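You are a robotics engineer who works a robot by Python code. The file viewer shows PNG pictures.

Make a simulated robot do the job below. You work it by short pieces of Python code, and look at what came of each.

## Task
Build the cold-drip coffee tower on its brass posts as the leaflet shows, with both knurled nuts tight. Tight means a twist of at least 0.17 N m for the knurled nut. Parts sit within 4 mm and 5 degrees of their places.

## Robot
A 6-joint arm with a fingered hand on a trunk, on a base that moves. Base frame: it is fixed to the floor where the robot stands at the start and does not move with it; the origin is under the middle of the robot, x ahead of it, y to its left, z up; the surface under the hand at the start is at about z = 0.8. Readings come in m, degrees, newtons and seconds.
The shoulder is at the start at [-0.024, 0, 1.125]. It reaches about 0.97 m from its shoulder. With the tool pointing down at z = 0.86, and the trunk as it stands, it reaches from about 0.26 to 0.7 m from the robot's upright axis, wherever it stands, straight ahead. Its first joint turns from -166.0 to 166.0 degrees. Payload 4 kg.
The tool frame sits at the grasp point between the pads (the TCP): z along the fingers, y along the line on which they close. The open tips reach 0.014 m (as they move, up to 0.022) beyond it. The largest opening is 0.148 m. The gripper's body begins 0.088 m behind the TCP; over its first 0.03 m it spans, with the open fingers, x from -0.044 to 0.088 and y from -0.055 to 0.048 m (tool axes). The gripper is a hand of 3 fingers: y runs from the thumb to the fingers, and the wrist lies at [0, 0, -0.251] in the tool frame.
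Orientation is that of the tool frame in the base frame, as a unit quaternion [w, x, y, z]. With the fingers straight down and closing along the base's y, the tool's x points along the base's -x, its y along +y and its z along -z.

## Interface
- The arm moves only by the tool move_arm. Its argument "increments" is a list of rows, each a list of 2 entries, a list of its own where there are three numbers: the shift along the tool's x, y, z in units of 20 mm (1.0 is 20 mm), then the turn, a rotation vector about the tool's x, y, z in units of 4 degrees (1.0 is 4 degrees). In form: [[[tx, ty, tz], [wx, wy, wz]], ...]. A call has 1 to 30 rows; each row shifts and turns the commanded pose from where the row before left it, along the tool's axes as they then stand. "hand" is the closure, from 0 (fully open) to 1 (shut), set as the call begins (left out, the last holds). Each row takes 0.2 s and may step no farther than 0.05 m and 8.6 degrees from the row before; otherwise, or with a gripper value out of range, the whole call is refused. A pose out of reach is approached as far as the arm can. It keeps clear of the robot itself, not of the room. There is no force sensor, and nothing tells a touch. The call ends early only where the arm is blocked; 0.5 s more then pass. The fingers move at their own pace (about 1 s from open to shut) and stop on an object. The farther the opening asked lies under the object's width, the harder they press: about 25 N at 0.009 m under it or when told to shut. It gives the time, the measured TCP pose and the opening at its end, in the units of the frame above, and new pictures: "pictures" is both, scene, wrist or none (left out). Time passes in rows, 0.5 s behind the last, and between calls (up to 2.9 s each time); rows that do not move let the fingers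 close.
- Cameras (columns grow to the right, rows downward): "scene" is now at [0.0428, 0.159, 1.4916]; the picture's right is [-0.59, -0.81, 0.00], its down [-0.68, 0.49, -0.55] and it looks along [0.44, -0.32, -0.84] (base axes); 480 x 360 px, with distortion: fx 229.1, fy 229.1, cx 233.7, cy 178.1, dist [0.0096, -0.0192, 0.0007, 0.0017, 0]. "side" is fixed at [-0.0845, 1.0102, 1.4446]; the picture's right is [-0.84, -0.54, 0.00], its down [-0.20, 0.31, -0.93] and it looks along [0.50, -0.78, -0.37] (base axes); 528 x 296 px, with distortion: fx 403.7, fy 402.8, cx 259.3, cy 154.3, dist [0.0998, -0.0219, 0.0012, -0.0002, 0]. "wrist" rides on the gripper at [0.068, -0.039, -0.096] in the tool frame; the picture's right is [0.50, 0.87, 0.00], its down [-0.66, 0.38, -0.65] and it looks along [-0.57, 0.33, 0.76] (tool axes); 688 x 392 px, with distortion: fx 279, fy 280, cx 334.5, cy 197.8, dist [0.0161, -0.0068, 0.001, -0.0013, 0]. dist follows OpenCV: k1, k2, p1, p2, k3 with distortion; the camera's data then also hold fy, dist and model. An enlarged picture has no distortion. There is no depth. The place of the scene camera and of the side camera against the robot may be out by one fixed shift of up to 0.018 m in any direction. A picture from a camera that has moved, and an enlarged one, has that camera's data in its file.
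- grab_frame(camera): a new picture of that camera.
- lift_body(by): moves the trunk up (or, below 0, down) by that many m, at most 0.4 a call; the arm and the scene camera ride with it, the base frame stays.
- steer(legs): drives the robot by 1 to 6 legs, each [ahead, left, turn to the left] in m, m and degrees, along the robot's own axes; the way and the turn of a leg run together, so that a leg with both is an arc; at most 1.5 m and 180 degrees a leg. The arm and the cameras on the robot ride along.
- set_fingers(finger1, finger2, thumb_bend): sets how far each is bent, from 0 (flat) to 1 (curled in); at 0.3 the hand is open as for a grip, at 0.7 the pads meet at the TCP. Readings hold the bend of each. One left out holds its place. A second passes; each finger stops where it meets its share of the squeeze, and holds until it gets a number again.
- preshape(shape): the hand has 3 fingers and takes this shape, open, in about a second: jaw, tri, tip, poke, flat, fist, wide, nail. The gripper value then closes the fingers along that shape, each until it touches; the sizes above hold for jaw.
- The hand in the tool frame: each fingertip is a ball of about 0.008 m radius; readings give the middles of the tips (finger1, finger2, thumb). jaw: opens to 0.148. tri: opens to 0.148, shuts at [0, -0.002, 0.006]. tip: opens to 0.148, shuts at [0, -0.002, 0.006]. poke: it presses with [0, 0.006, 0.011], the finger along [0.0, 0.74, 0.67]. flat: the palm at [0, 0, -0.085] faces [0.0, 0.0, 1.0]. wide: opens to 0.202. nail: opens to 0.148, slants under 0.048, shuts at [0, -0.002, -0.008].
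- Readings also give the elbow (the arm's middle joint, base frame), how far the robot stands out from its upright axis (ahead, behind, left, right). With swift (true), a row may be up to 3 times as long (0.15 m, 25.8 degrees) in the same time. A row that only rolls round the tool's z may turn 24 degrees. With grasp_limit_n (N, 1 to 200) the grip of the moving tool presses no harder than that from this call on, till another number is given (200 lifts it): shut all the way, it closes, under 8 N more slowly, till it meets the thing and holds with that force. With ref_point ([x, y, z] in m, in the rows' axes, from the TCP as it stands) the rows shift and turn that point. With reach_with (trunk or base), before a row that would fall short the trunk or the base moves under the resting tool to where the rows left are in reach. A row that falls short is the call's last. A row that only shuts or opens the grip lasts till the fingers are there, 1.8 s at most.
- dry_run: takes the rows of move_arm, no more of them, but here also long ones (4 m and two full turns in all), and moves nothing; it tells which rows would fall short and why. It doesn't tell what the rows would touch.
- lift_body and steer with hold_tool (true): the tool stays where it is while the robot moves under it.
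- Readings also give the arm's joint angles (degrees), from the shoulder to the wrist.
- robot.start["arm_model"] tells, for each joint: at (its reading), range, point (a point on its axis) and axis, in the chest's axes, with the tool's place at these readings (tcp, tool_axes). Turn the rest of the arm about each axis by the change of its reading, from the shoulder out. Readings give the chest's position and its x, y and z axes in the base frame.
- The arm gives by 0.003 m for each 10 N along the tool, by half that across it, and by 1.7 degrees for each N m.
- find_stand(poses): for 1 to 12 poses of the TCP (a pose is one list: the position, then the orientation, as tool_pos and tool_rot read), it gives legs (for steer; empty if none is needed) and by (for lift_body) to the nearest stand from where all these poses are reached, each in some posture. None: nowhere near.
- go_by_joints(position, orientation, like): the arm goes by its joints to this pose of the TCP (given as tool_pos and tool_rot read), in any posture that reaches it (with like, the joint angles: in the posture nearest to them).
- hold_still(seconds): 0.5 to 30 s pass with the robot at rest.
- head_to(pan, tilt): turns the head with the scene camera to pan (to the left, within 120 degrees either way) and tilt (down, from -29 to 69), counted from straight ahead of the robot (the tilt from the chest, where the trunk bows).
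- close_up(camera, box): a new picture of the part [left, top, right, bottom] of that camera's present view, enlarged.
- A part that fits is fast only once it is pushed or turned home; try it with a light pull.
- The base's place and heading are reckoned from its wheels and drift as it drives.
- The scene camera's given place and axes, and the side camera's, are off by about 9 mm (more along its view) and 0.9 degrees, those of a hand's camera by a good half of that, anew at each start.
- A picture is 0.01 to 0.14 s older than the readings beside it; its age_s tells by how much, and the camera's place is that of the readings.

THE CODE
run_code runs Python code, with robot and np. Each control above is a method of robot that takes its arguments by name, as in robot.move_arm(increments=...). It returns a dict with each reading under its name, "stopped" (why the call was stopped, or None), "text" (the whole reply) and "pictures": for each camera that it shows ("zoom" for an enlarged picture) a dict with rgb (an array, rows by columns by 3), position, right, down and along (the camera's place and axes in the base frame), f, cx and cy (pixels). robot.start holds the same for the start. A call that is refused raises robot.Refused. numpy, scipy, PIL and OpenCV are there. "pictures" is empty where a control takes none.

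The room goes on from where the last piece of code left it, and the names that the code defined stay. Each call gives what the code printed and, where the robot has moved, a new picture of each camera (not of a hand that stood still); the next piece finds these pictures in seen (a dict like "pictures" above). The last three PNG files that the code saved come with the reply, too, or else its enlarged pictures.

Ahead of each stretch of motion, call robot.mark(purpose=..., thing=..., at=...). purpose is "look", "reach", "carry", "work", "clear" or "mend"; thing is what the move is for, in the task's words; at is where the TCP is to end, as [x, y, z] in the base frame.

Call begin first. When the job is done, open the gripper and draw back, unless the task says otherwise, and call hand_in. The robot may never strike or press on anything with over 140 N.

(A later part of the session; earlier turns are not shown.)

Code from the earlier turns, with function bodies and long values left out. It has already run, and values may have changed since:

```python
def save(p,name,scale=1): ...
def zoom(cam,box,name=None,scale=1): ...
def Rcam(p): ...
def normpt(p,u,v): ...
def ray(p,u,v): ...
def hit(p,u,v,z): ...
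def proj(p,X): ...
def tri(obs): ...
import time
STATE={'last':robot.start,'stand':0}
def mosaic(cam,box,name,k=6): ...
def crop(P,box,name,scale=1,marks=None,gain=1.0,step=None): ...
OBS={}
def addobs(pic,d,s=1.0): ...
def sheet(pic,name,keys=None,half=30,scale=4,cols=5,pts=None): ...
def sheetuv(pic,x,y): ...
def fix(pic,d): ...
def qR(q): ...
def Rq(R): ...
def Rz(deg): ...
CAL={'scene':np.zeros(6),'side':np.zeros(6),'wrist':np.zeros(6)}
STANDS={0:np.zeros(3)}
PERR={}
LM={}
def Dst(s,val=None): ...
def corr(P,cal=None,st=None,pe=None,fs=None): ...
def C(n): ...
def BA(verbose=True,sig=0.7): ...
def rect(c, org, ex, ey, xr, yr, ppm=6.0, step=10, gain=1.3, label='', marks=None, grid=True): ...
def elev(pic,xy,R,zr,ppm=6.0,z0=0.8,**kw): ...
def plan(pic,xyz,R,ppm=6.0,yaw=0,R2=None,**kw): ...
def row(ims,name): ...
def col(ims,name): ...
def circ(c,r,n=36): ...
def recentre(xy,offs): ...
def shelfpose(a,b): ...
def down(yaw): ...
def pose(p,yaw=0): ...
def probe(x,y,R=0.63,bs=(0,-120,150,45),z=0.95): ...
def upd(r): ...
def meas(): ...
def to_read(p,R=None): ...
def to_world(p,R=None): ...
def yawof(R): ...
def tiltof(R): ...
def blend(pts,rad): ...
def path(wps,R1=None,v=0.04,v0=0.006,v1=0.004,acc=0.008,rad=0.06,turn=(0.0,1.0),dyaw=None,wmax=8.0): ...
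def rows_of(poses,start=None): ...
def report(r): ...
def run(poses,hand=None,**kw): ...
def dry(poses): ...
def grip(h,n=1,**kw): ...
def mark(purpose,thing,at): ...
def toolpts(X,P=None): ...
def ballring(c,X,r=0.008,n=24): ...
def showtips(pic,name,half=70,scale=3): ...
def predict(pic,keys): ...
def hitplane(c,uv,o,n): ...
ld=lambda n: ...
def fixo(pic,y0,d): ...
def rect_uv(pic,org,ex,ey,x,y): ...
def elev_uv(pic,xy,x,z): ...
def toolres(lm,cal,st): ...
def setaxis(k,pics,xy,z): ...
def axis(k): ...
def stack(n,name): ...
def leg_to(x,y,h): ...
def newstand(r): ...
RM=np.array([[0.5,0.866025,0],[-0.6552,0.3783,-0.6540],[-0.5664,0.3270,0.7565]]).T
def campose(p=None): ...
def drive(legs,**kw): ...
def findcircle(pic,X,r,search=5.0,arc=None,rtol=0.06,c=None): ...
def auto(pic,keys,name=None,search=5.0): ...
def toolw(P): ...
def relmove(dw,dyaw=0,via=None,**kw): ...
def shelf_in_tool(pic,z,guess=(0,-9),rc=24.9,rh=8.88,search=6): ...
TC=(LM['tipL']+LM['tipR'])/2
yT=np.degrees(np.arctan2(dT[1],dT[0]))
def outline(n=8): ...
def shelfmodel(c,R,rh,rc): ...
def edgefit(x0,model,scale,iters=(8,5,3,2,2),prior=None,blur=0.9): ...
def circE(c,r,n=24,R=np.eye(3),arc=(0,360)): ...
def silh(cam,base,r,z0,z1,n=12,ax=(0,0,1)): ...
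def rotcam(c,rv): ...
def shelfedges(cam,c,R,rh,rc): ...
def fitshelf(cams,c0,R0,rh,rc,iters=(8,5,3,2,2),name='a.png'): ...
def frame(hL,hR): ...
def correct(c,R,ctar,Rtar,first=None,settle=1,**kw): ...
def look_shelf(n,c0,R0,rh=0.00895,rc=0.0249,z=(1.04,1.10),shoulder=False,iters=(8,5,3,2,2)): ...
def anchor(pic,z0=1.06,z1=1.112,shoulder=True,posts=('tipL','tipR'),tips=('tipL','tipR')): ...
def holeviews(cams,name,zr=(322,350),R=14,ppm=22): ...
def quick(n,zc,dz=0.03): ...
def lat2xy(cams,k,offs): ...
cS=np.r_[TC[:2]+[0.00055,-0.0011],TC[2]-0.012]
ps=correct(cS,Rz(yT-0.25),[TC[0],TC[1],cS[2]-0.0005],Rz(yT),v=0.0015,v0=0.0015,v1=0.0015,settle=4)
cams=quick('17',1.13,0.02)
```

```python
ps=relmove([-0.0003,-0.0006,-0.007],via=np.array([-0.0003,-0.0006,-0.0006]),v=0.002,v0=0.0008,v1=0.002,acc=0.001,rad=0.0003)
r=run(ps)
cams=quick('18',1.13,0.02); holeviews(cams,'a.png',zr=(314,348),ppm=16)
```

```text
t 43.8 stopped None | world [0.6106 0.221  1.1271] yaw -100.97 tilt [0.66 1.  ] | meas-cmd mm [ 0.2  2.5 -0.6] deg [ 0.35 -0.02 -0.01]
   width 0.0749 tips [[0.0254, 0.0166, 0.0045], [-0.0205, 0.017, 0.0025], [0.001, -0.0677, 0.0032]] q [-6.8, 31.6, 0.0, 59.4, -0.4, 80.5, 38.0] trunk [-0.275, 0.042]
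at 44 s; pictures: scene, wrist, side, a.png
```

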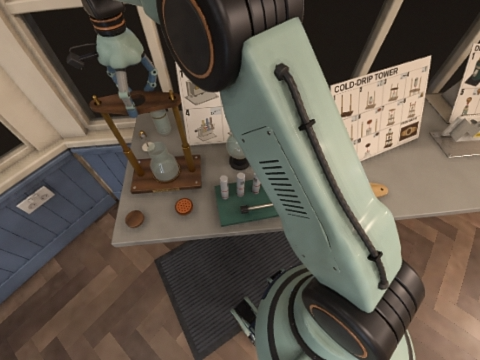

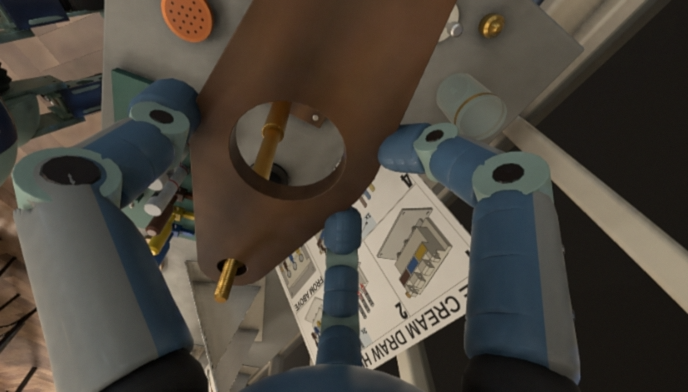

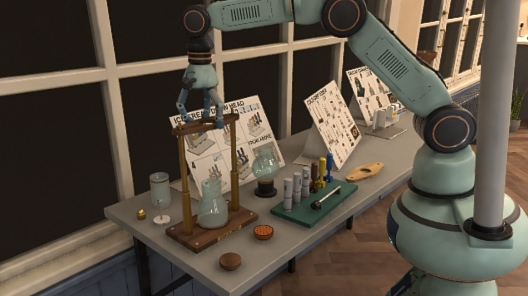

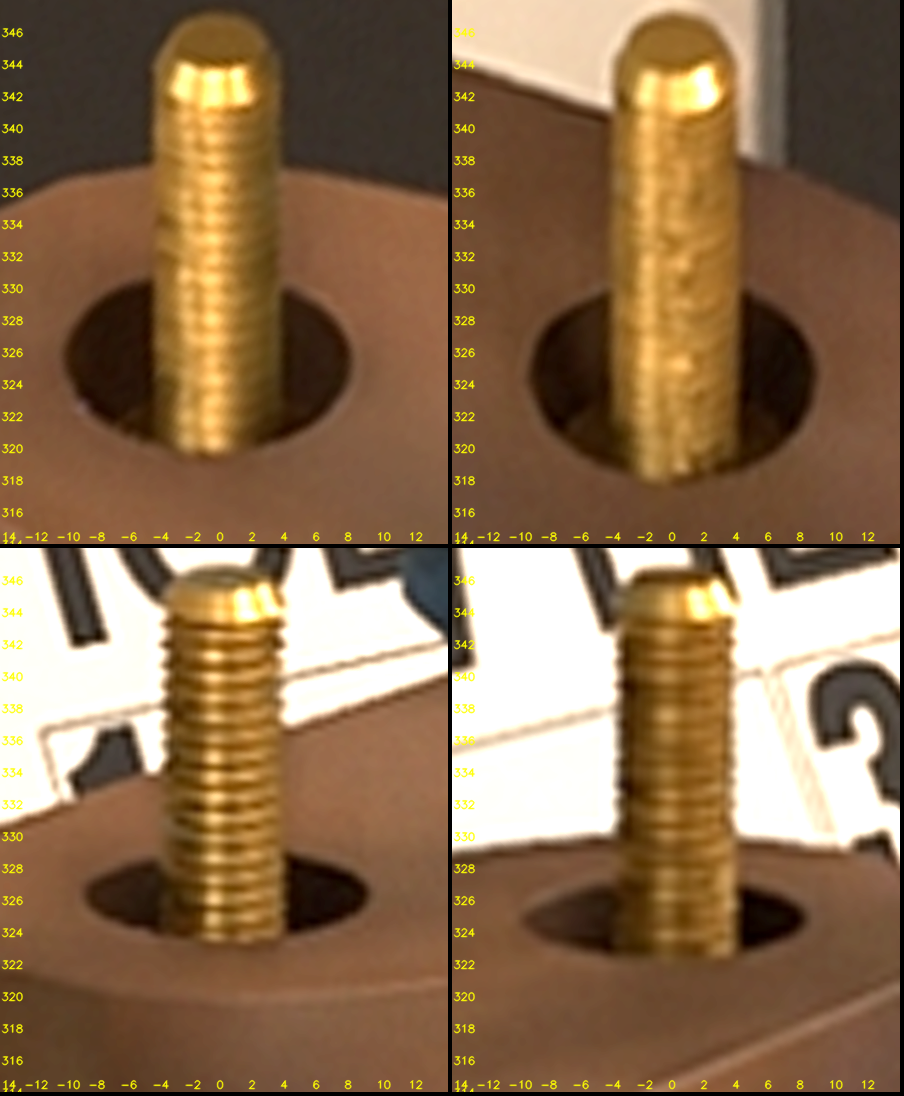

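```python
mosaic('scene',[55,25,110,70],'sc18c'); mosaic('side',[165,40,215,90],'sd18c'); mosaic('side',[165,165,250,205],'sd18s')
pw,Rw=to_world(*campose()); T=lambda X:np.atleast_2d(X)@Rw.T+pw
camw=T([0.0745,-0.043,-0.109])[0]
post=lambda z:circ([*LM['tipL'][:2],z],0.008)
rad=np.array([0.866,-0.5,0]); lat=np.array([0.5,0.866,0])
box=[T(np.array([0.068,-0.0392,-0.096])+np.array([[a*0.0095*RM[:,0]+b*0.009*RM[:,1]-c*RM[:,2]] for a in(1,-1) for b in(1,-1) for c in(0.003,0.025)])[:,0])]
row([elev('sc18c',camw,40,(410,470),8,marks=box+[post(camw[2])],gain=3),elev('sd18c',camw,40,(410,470),8,marks=box+[post(camw[2])],gain=3)],'a.png')
print(Rw.T@(np.r_[LM['tipL'][:2],camw[2]]-pw), lat@(Rw.T@(np.r_[LM['tipL'][:2],camw[2]]-pw)))
row([elev('sd18s',LM[k],16,(136,164),16,step=2,grid=False,marks=[circ([*LM[k][:2],0.950],0.0115)]) for k in('tipL','tipR')],'b.png')
```

```text
[ 0.0934 -0.0247 -0.1085] 0.025298912107287522
at 44 s; pictures: a.png, b.png
```

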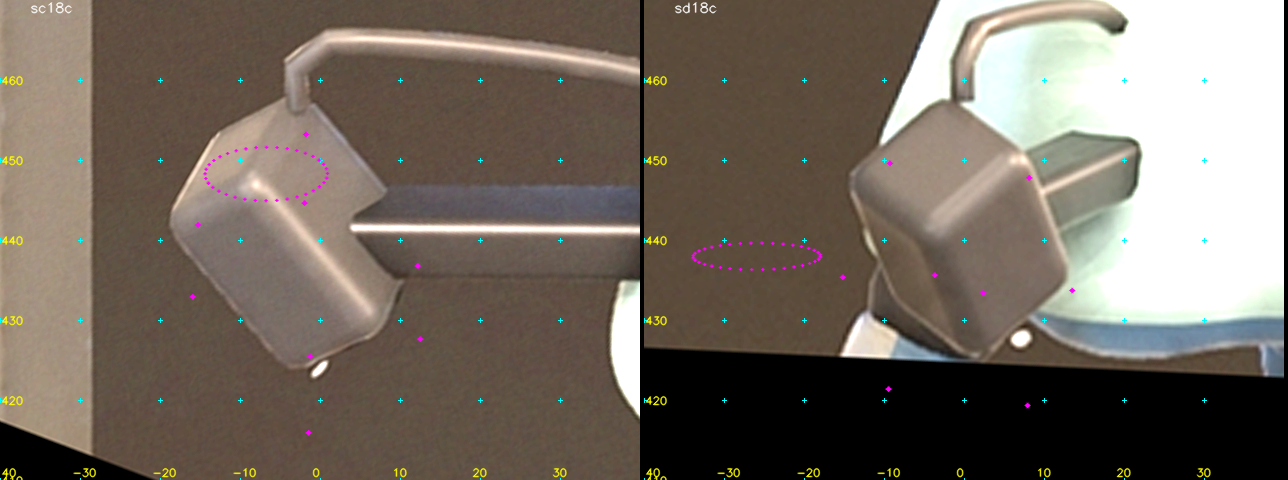

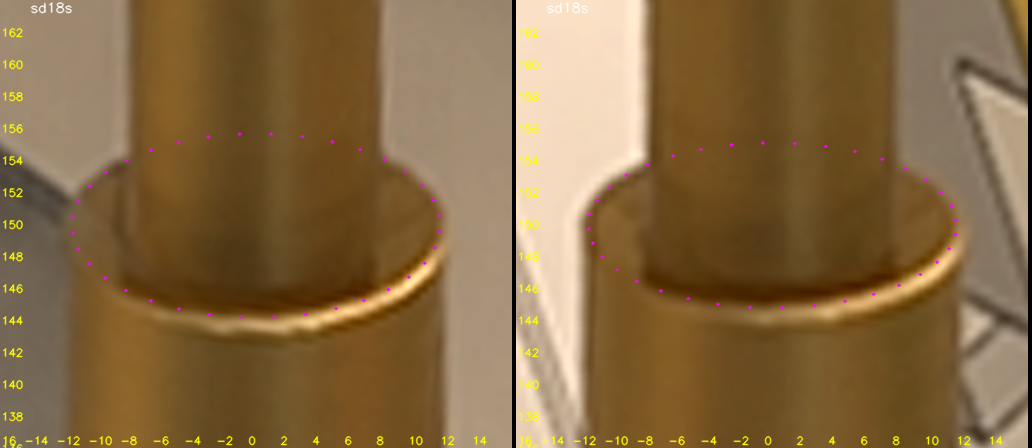

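```python
ps=relmove([0,0,-0.1625],v=0.014,v0=0.004,v1=0.0015,acc=0.002)
print(len(ps)); r=run(ps+[ps[-1]])
cams=quick('19',0.962,0.03); holeviews(cams,'a.png',zr=(130,172),ppm=13,R=24)
```

```text
17
t 47.6 stopped None | world [0.6107 0.2199 0.965 ] yaw -101.04 tilt [0.65 0.83] | meas-cmd mm [ 0.3  1.4 -0.2] deg [ 0.19 -0.01 -0.09]
   width 0.0749 tips [[0.0255, 0.0162, 0.0043], [-0.0208, 0.0163, 0.0041], [0.001, -0.0677, 0.0032]] q [-6.5, 38.4, 0.0, 74.5, -0.4, 58.7, 37.9] trunk [-0.275, 0.042]
at 48 s; pictures: scene, wrist, side, a.png
```

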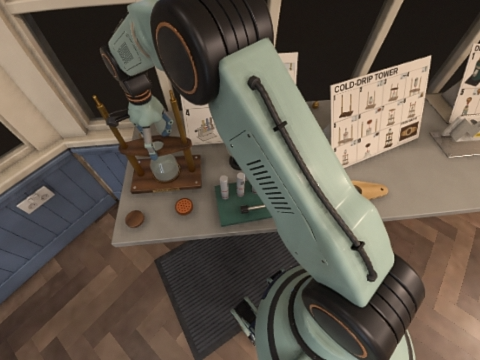

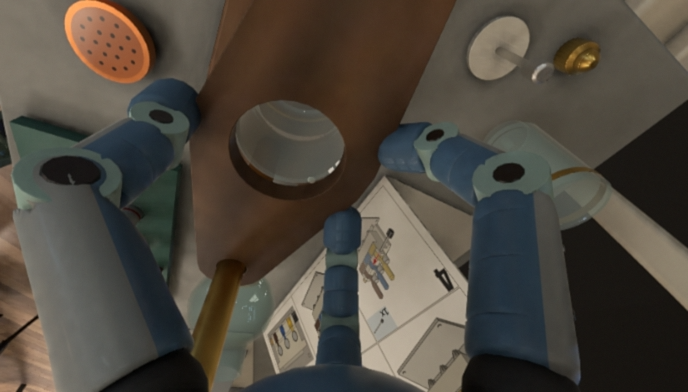

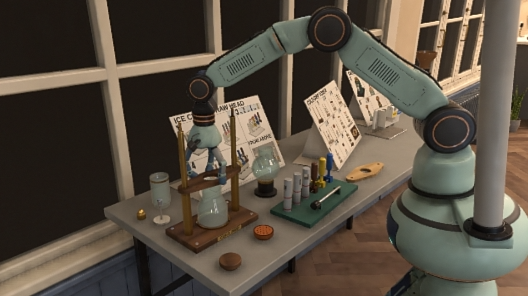

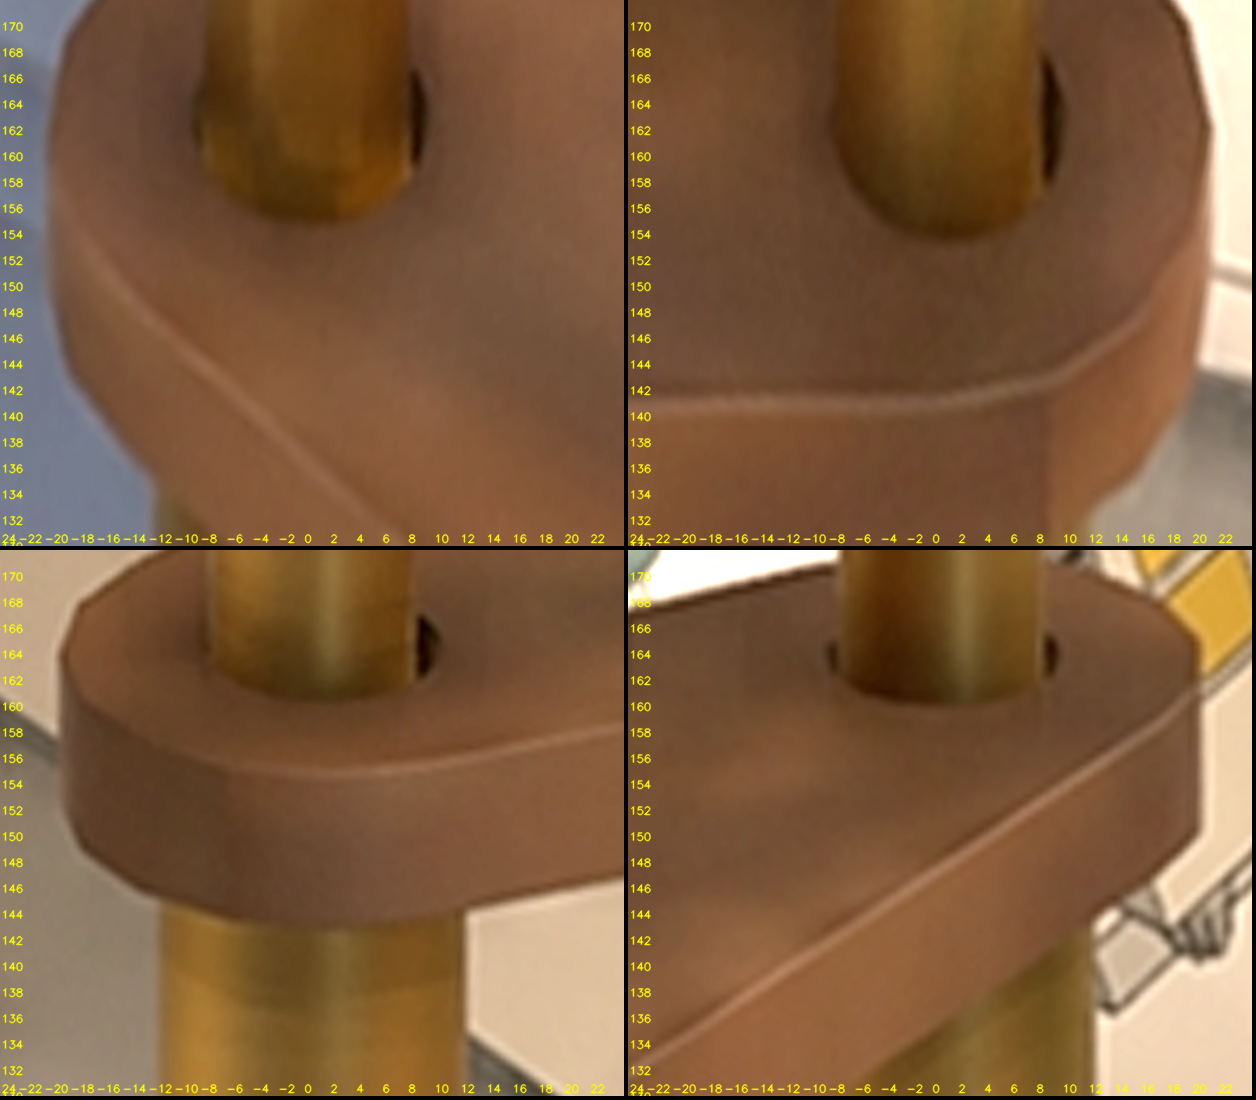

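```python
r=run(relmove([0,0.0003,-0.0026],v=0.0015,v0=0.0015,v1=0.001))
mark('clear','dark shelf',[0.61,0.22,1.19])
r=grip(0.06)
cams=quick('20',0.962,0.03); holeviews(cams,'a.png',zr=(130,172),ppm=13,R=24)
```

```text
t 48.3 stopped None | world [0.6112 0.2204 0.9637] yaw -100.97 tilt [0.65 0.84] | meas-cmd mm [0.8 1.6 1.1] deg [ 0.19 -0.01 -0.01]
   width 0.0749 tips [[0.0255, 0.0162, 0.0043], [-0.0208, 0.0163, 0.0041], [0.001, -0.0677, 0.0032]] q [-6.6, 38.7, 0.0, 74.3, -0.5, 58.6, 38.0] trunk [-0.275, 0.042]
t 49.9 stopped None | world [0.6105 0.2202 0.9627] yaw -100.81 tilt [0.47 0.69] | meas-cmd mm [0.1 1.4 0.1] deg [0.04 0.17 0.15]
   width 0.1394 tips [[0.0677, 0.0392, 0.0061], [-0.0673, 0.0394, 0.0059], [0.0004, -0.0779, 0.0056]] q [-6.6, 38.7, 0.0, 74.4, -0.4, 58.4, 37.8] trunk [-0.275, 0.042]
at 50 s; pictures: scene, wrist, side, a.png
```

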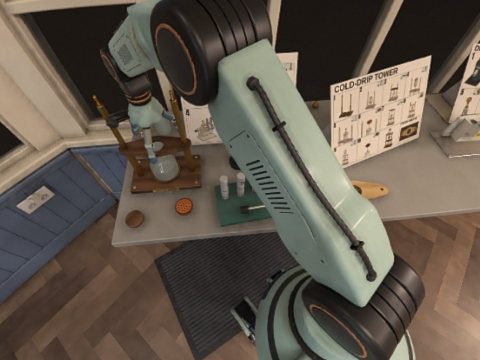

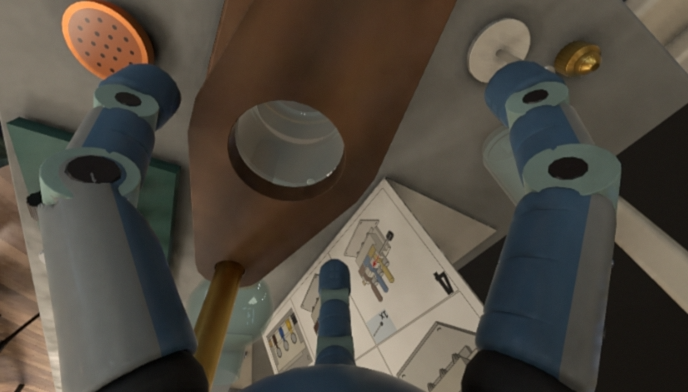

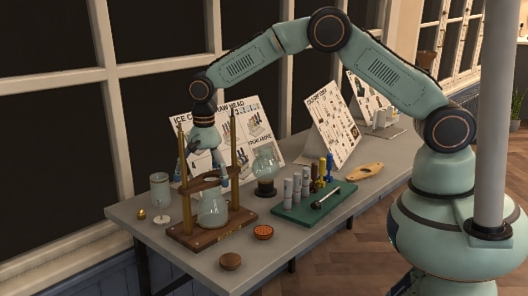

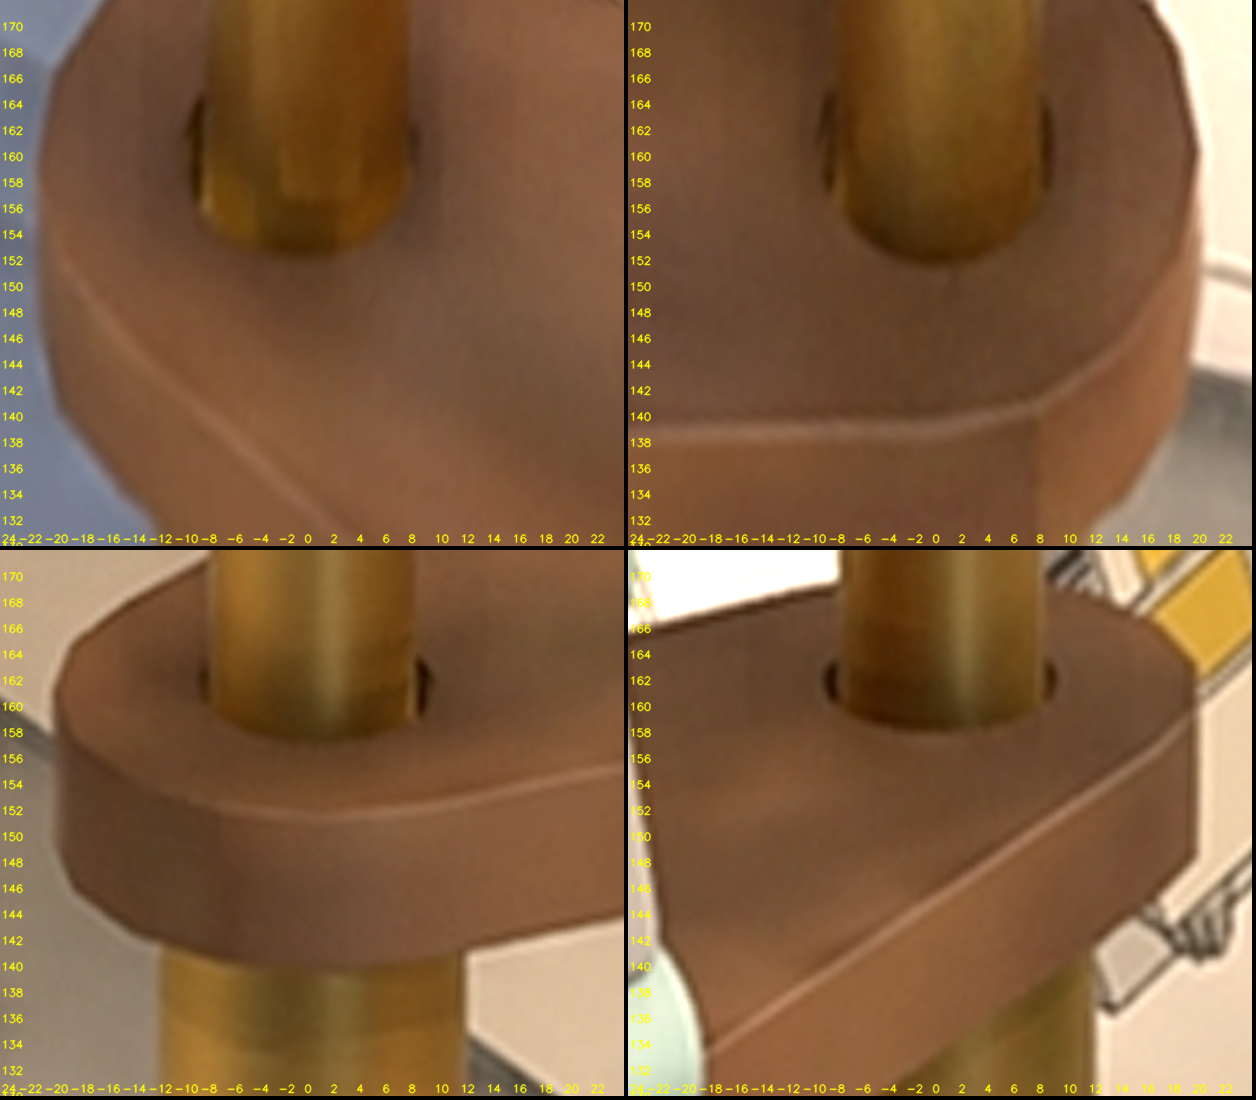

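```python
pw,Rw=to_world(*STATE['cmd']); back=-Rw[:,1]; back[2]=0
ps=path([pw+[0,0,0.04],pw+back*0.012+[0,0,0.09],pw+back*0.02+[0,0,0.235]],down(-100.9),v=0.035,v0=0.006,v1=0.008,rad=0.02)
dry(ps); r=run(ps)
```

```text
10 rows: every row is in reach
t 52.4 stopped None | world [0.5899 0.2259 1.1962] yaw -100.72 tilt [0.01 0.16] | meas-cmd mm [-0.9  3.4 -1.4] deg [ 0.16 -0.02  0.18]
   width 0.1392 tips [[0.0677, 0.0392, 0.0061], [-0.0673, 0.0394, 0.0059], [0.0004, -0.0779, 0.0056]] q [-8.4, 29.6, 0.0, 51.5, -1.0, 91.2, 39.4] trunk [-0.275, 0.042]
at 52 s; pictures: scene, wrist, side
```

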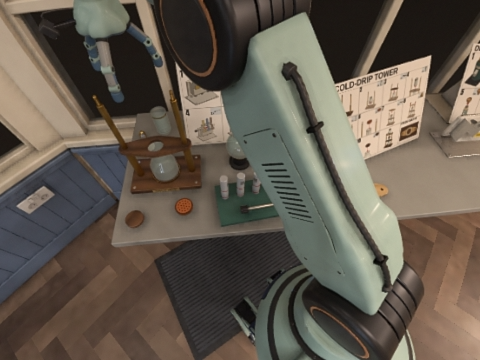

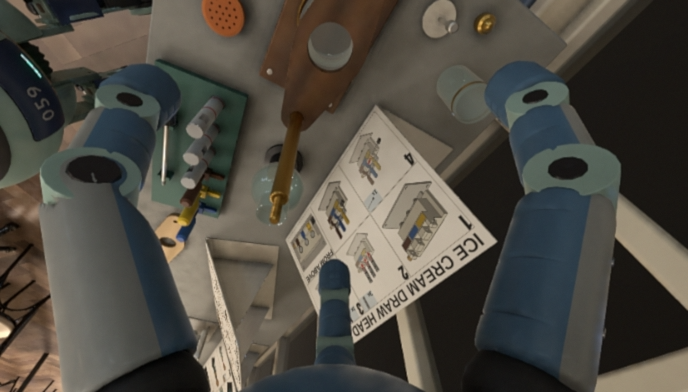

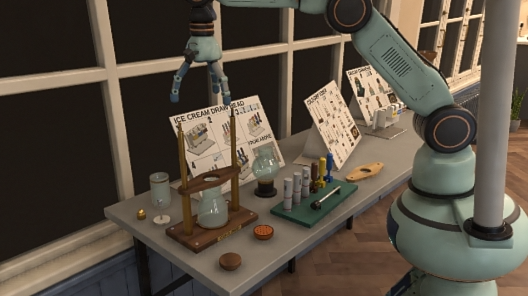

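```python
p=zoom('wrist',[0,0,190,190],'a.png',2)
for x,y in [(0.15,0.0),(0.175,0.08),(0.1,0.1),(0.15,-0.15),(0.14,-0.35),(0.2,0.16)]:
    print((x,y),probe(x,y))
print(robot.find_stand(poses=[pose([0.81,0.213,0.89],-40),pose([*TC[:2],1.07],-40)])['text'])
p=zoom('side',[400,150,528,296],'b.png',2)
```

```text
(0.15, 0.0) ('legs: None by: None', 0.3)
(0.175, 0.08) ('legs: None by: None', 0.3)
(0.1, 0.1) ('legs: None by: None', 0.3)
(0.15, -0.15) ('legs: [[0.0, -0.075, 0.0]] by: 0.0', 0.3)
(0.14, -0.35) ('legs: [[-0.075, -0.225, 0.0]] by: 0.0', 0.3)
(0.2, 0.16) ('legs: None by: None', 0.3)
legs: [[0.6, 0.525, 0.0]]
by: 0.0
at 52 s; pictures: scene, wrist, side, a.png, b.png
```

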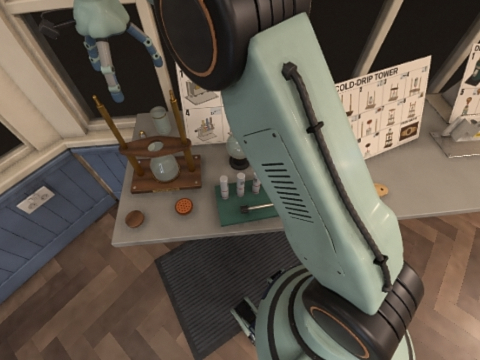

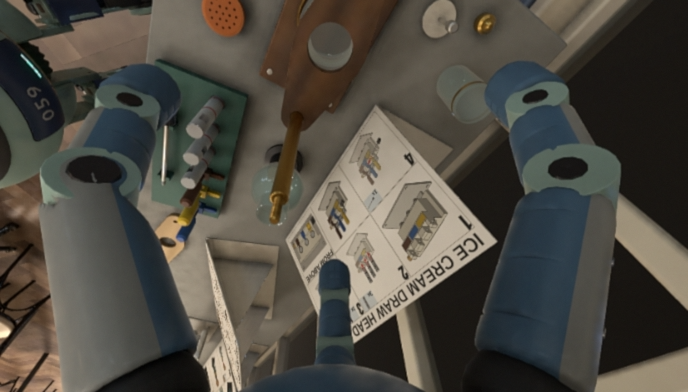

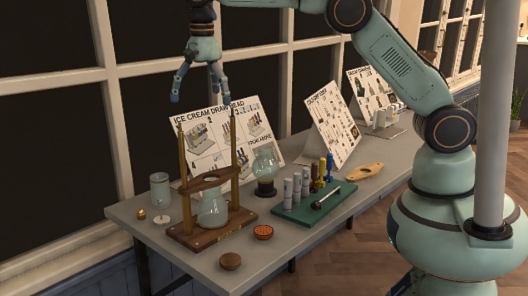

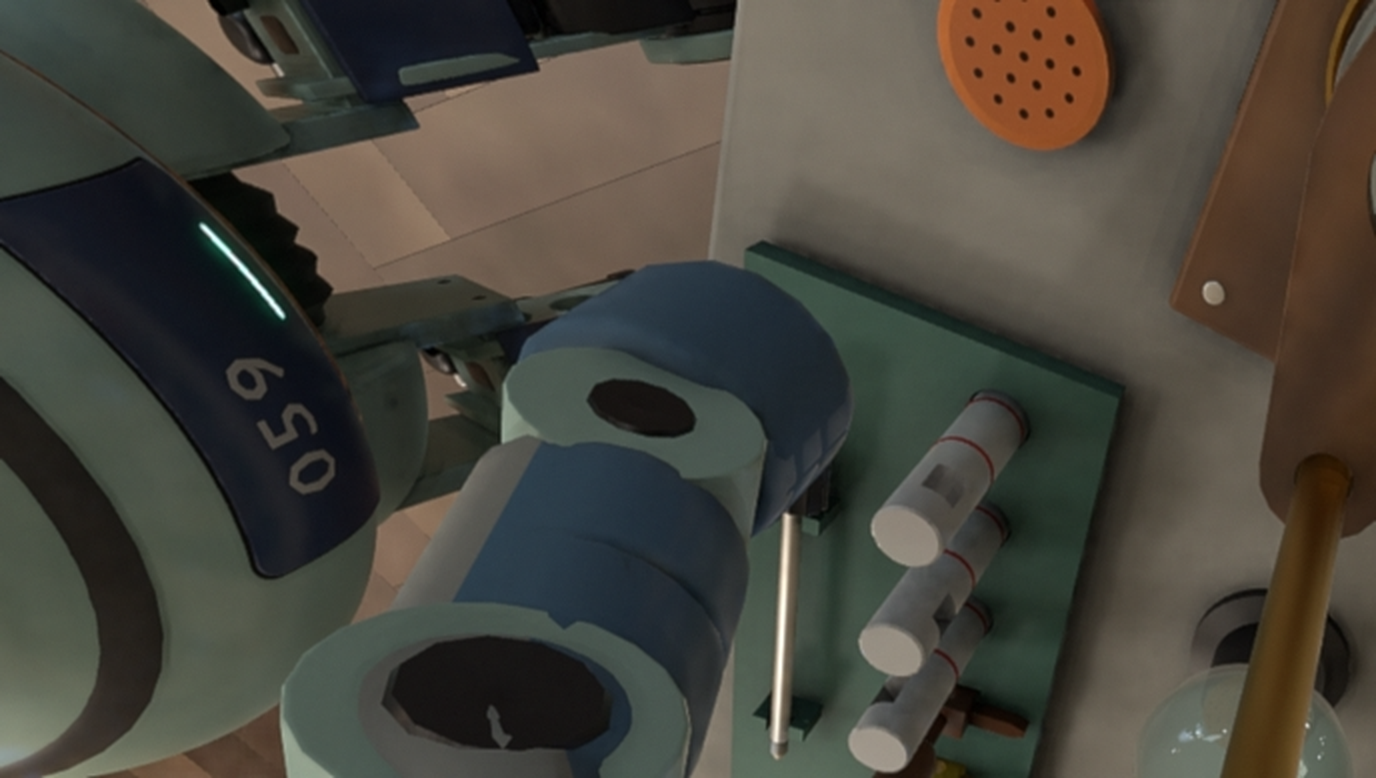

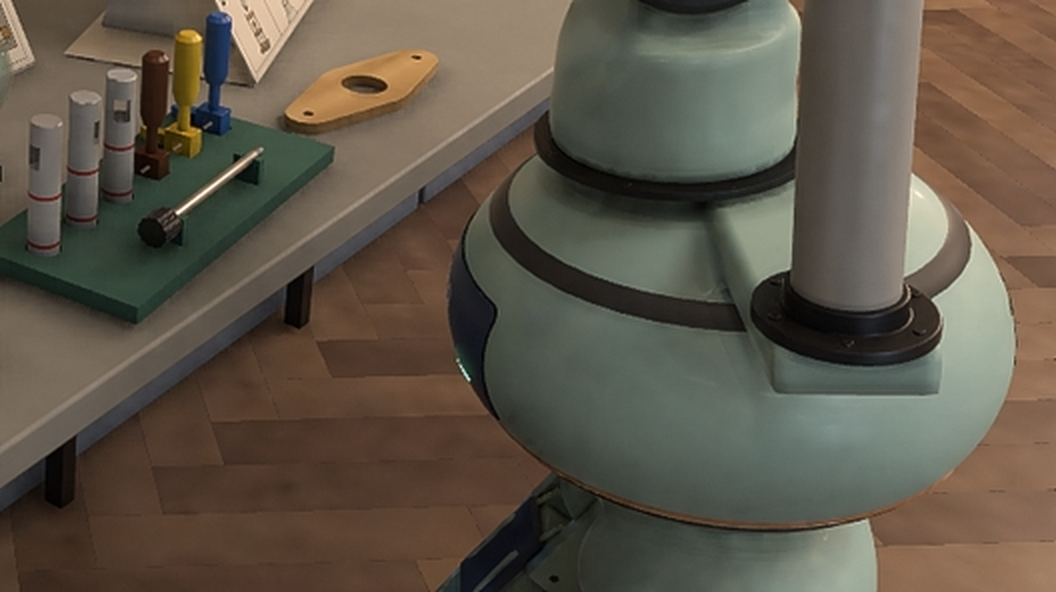

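```python
mark('reach','glass cylinder',[0.81,0.213,0.89])
lg=leg_to(0.175,0.08,15); print(lg)
r=drive([lg])
```

```text
[0.12879510071906652, 0.09715866391220951, -5.418261678904777]
None 54.2 [0.1764, 0.0787, 14.8] [0.1236, 0.067, 1.1288] [[0.9594, 0.2491, -0.1326], [-0.2513, 0.9679, -0.0003], [0.1282, 0.0336, 0.9912]] [0.7101, 0.3023, 1.1949] [0.7097 0.3017 1.1965] [0.654, 0.278, 0.353, 0.26]
at 54 s; pictures: scene, wrist, side
```

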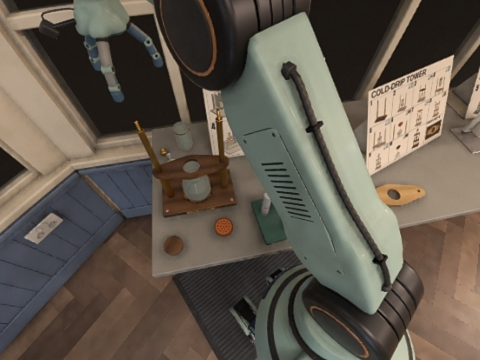

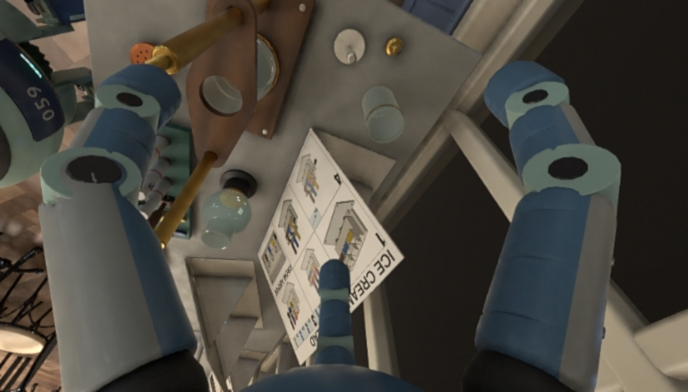

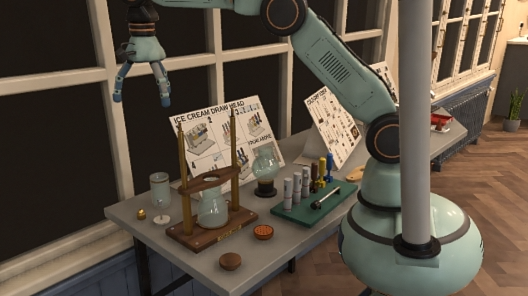

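```python
mosaic('scene',[128,110,245,262],'sc21'); mosaic('scene',[380,170,430,220],'sc21b'); mosaic('wrist',[195,0,420,150],'wr21')
col([auto('sc21',['SFL','SFR','orange'],search=8),auto('sc21b',['l1','l2'],search=8),auto('wr21',['SBL','SBR'],search=8)],'a.png')
predict('sc21',['tipL','tipR','nut1']); predict('wr21',['knob','nut1'])
sheet('sc21','s1.png',keys=['tipL','tipR','nut1'],half=30,scale=4,cols=3); sheet('wr21','s2.png',keys=['knob','nut1'],half=60,scale=2,cols=3); stack(2,'b.png')
```

```text
sc21 SFL [0.52 0.64] 4.34 2.53
sc21 SFR [0.41 0.53] 4.36 2.67
sc21 orange [0.44 0.62] 25.02 2.16
sc21b l1 [7.98 1.35] 4.78 1.17
sc21b l2 [0.71 0.27] 4.6 3.19
wr21 SBL [1.35 0.22] 4.29 3.42
wr21 SBR [ 1.37 -0.14] 4.31 3.39
at 54 s; pictures: a.png, b.png
```

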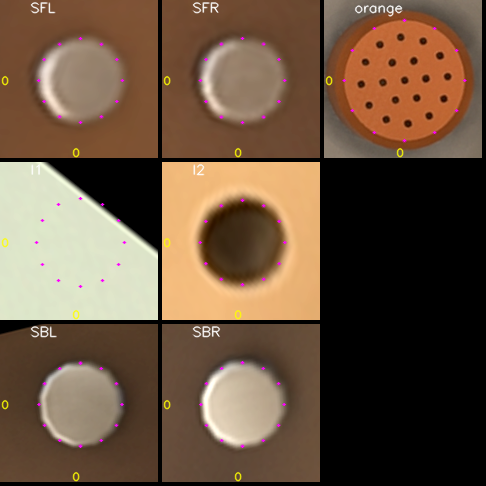

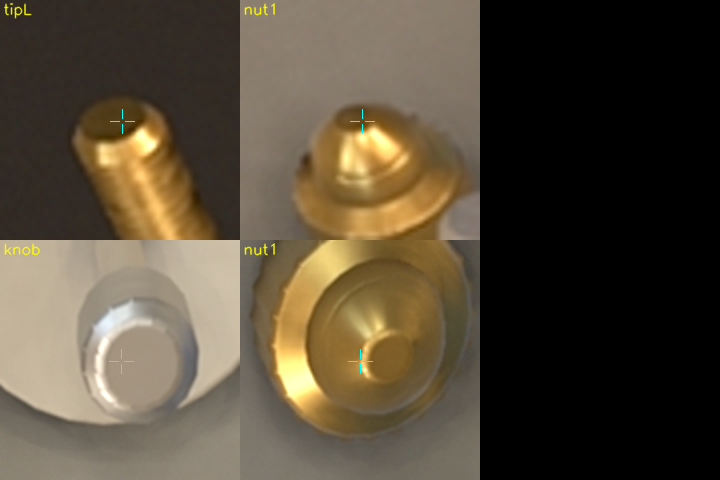

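```python
OBS.pop(('sc21b','l1')); OBS.pop(('sc21','tipR'),None)
fixo('sc21',0,dict(tipL=(114,119),nut1=(356,117))); fixo('wr21',240,dict(knob=(142,365),nut1=(390,357)))
old={k:v.copy() for k,v in LM.items()}
t=time.time(); s=BA(); print(time.time()-t,toolres(LM,CAL,STANDS)*0.6)
for k in ['tipL','tipR','SFL','l1','l2','nut1','nut2','knob','orange']: print(k,LM[k],((LM[k]-old[k])*1e3).round(1))
for k in ['sc21','wr21','sc21b']: v=PERR[k]; print(k,np.r_[np.degrees(v[:3]),v[3:]*1e3].round(2))
TC=(LM['tipL']+LM['tipR'])/2
mosaic('side',[125,165,213,235],'sd21')
cy=np.array([0.810,0.214]); M=[circ([*cy,0.904],0.029),circ([*cy,0.8945],0.0292),circ([*cy,0.812],0.029),circ([*cy,0.800],0.024)]
row([elev('sd21',cy,40,(-20,125),5.5,marks=M),elev('sc21',cy,40,(-30,140),5.5,marks=M),plan('wr21',[*cy,0.904],40,6,marks=M[:1])],'a.png')
```

```text
sc0 23 rms 0.24 {}
sc1 12 rms 0.19 {}
sc21 5 rms 0.21 {}
sc21b 1 rms 0.04 {}
sc8 8 rms 0.15 {}
sd0 24 rms 0.21 {}
wr0 17 rms 0.38 {}
wr1 6 rms 0.10 {}
wr21 4 rms 0.23 {}
wr6 3 rms 0.21 {}
wr7 7 rms 0.11 {}
wr8 4 rms 0.17 {}
scene [ 0.28 -0.42  0.34] [-3.1  3.8  2.9] -0.0
side [-0.11 -0.22  0.3 ] [  2.    4.5 -10.8] -0.0002
wrist [0.07 0.09 0.35] [ 0.2  3.1 -5.6] -0.0005
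stand 1 [-0.   1.5] 0.32
stand 2 [-1.6  1.2] 0.36
4.798016548156738 [0.1875 0.1877 0.1096]
tipL [0.6026 0.3149 1.1458] [ 0.5 -0.1 -0.1]
tipR [0.5708 0.1377 1.1458] [ 0.3 -0.3 -0.2]
SFL [0.5507 0.3395 0.8205] [ 0.4  0.  -0.3]
l1 [ 0.3589 -0.2924  0.8119] [-0.  -0.2 -0.4]
l2 [ 0.3178 -0.4674  0.8119] [-0.1 -0.2 -0.4]
nut1 [0.8068 0.3021 0.8294] [ 2.7  0.7 -2.2]
nut2 [ 0.7775 -0.454   0.8286] [-0.  -0.4 -0.4]
knob [0.7391 0.2848 0.8732] [ 1.1 -0.2 -0.6]
orange [0.4362 0.1887 0.8188] [ 0.2 -0.1 -0.3]
sc21 [ 0.   -0.01  0.01  0.19 -0.09  0.01]
wr21 [ 0.02  0.   -0.01 -0.14  0.08 -0.26]
sc21b [ 0.01  0.01 -0.01 -0.04  0.02 -0.02]
at 54 s; pictures: a.png
```

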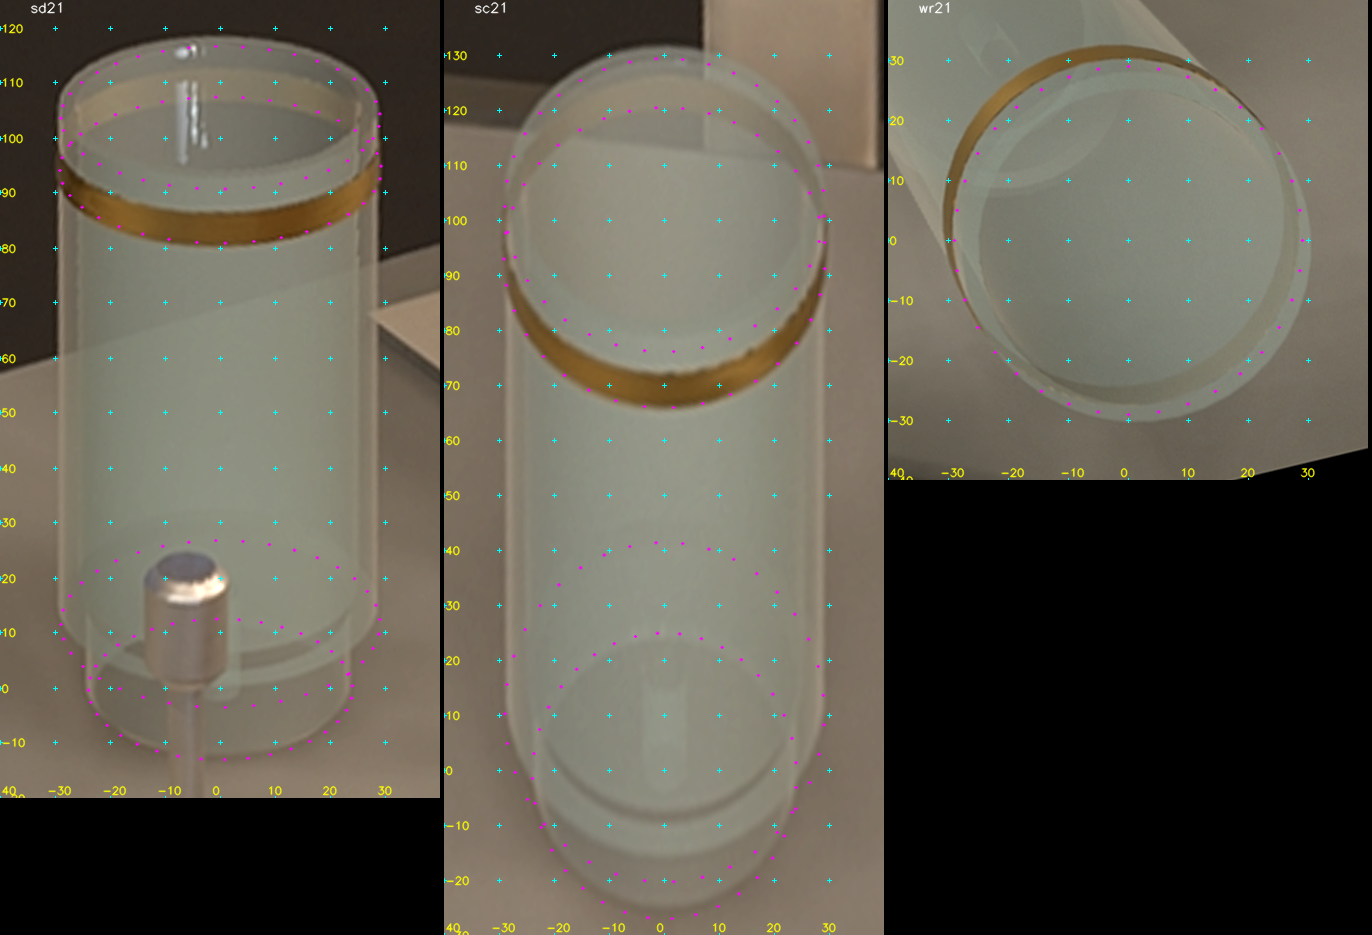

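```python
cy=np.array([0.8108,0.2137])
ps=path([[cy[0]-0.012,cy[1]+0.012,1.03],[*cy,0.94]],down(-40),v=0.035,rad=0.05,turn=(0,0.8),v1=0.004)
dry(ps+[(to_read([*cy,0.891])[0],ps[-1][1]),(to_read([cy[0]-0.01,cy[1],1.0])[0],ps[-1][1]),(to_read([cy[0]-0.08,cy[1],1.075])[0],ps[-1][1])])
r=run(ps,hand=0.45)
mosaic('wrist',[230,20,440,250],'wr22',k=3)
row([plan('wr22',[*cy,0.906],45,7,marks=[circ([*cy,0.906],0.029),circ([*cy,0.906],0.026)])],'a.png')
print(to_world(*campose())[0])
```

```text
17 rows: every row is in reach
t 57.5 stopped None | world [0.8105 0.2137 0.9397] yaw -40.14 tilt [-0.07  0.15] | meas-cmd mm [-0.3  0.  -0.3] deg [ 0.15  0.07 -0.14]
   width 0.0811 tips [[0.0416, 0.0239, 0.0066], [-0.0421, 0.0238, 0.0065], [0.0006, -0.0491, 0.0059]] q [3.1, 51.2, 0.0, 53.7, 0.6, 67.6, -38.3] trunk [-0.275, 0.042]
[0.811  0.2137 0.94  ]
at 57 s; pictures: scene, wrist, side, a.png
```

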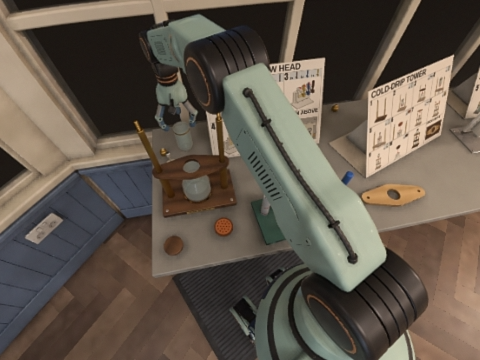

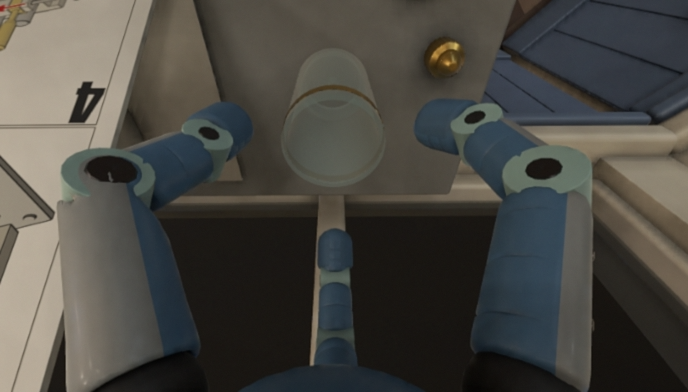

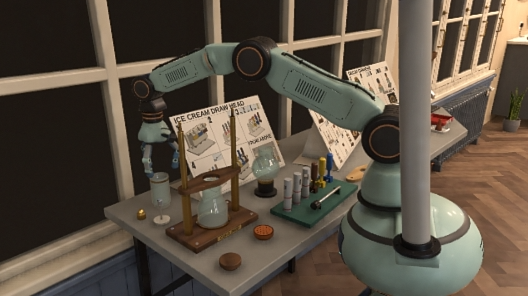

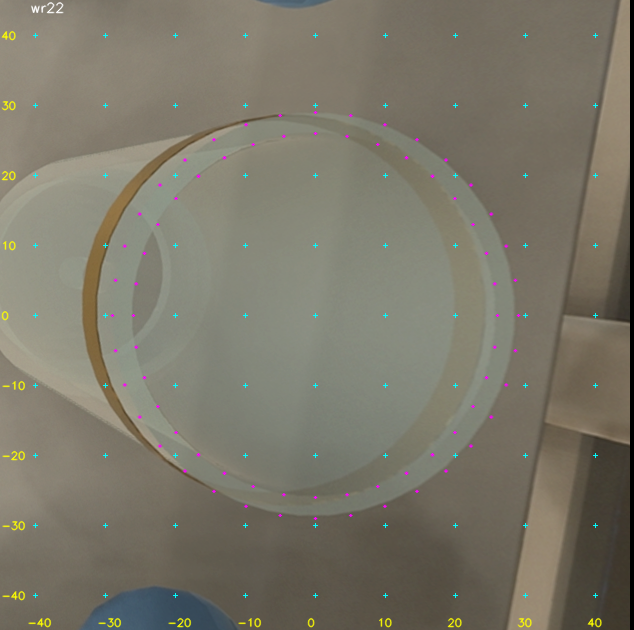

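```python
r=run(relmove([-0.0004,0,-0.049],v=0.016,v0=0.006,v1=0.003,acc=0.005),pictures='wrist')
g=r['pictures']['wrist']; save(g,'a.png')
r=grip(1.0,grasp_limit_n=12)
```

```text
t 58.8 stopped None | world [0.8113 0.2142 0.8917] yaw -40.14 tilt [-0.07  0.15] | meas-cmd mm [0.9 0.5 0.7] deg [ 0.15  0.07 -0.14]
   width 0.0811 tips [[0.0416, 0.0239, 0.0066], [-0.0421, 0.0238, 0.0065], [0.0006, -0.0491, 0.0059]] q [3.0, 54.7, 0.0, 54.8, 0.6, 62.9, -38.2] trunk [-0.275, 0.042]
t 60.3 stopped None | world [0.811  0.2143 0.8915] yaw -40.14 tilt [-0.07  0.15] | meas-cmd mm [0.6 0.6 0.5] deg [ 0.15  0.07 -0.14]
   width 0.0536 tips [[0.0282, 0.0155, 0.0067], [-0.0298, 0.0168, 0.0058], [0.0003, -0.0347, 0.0059]] q [3.0, 54.7, 0.0, 54.8, 0.6, 62.9, -38.2] trunk [-0.275, 0.042]
at 60 s; pictures: scene, wrist, side, a.png
```

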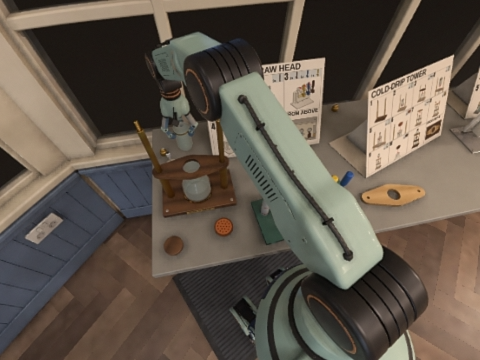

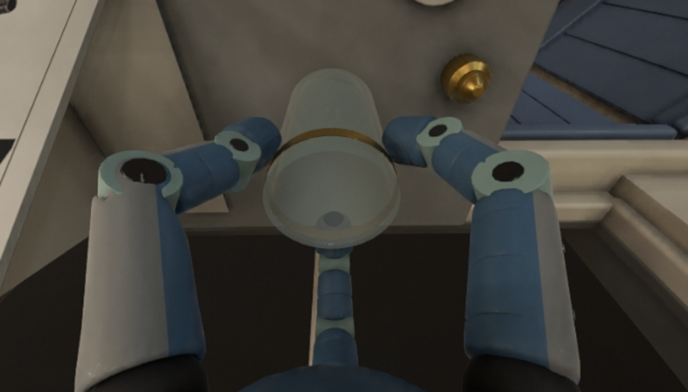

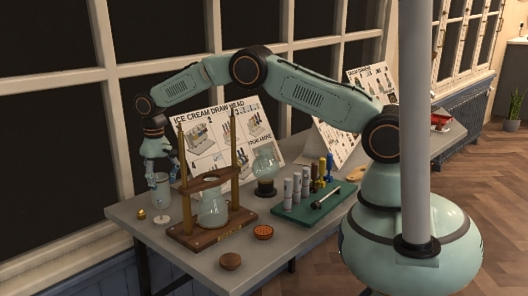

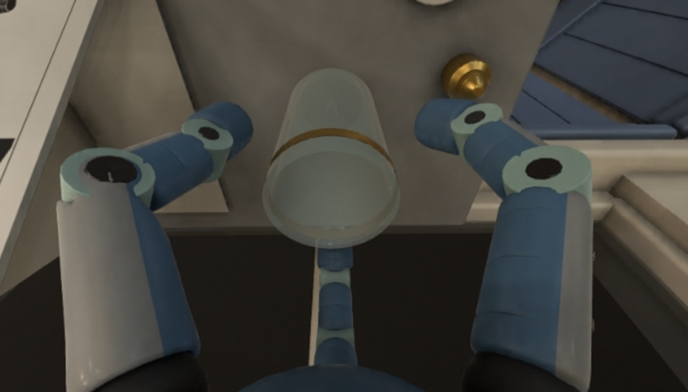

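```python
mark('carry','glass cylinder',[*TC[:2],1.037])
pw=to_world(STATE['cmd'][0])[0]
ps=path([[pw[0],pw[1],0.96],[0.76,0.203,1.082],[TC[0],TC[1]+0.0006,1.082],[TC[0],TC[1]+0.0006,1.058]],down(-40),v=0.032,v0=0.005,acc=0.006,rad=[0.04,0.06,0.018],v1=0.003)
dry(ps); r=run(ps+[ps[-1]]*2)
def around(n,X,r,z0,z1,cams=('scene','side')):
    out=[]
    for cam in cams:
        g=robot.grab_frame(camera=cam)['pictures'][cam]; u=proj(g,np.vstack([circ([X[0],X[1],z],r) for z in(z0,z1)]))
        nm={'scene':'sc','side':'sd','wrist':'wr'}[cam]+n; mosaic(cam,[u[:,0].min()-3,u[:,1].min()-3,u[:,0].max()+3,u[:,1].max()+3],nm,k=4 if cam=='wrist' else 6); out.append(C(nm))
    return out
cams=around('23',TC,0.04,0.95,1.08,('scene','side','wrist'))
M=[circ([*TC[:2],0.9618],0.025)]
row([elev(cams[0],TC,36,(125,270),6.5,step=5,marks=M,grid=False),elev(cams[1],TC,36,(140,285),6.5,step=5,marks=M,grid=False),plan(cams[2],[*TC[:2],0.9618],36,6.5,marks=M,step=5,grid=False)],'a.png')
```

```text
16 rows: every row is in reach
t 64.2 stopped None | world [0.5863 0.2271 1.0555] yaw -40.14 tilt [0.04 0.11] | meas-cmd mm [-0.4  0.2 -2.5] deg [ 0.11 -0.04 -0.14]
   width 0.0522 tips [[0.0282, 0.016, 0.0057], [-0.0292, 0.0175, 0.0065], [0.0004, -0.0335, 0.006]] q [-4.5, 10.7, 0.0, 105.8, -0.6, 55.9, -30.2] trunk [-0.275, 0.042]
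at 64 s; pictures: scene, wrist, side, a.png
```

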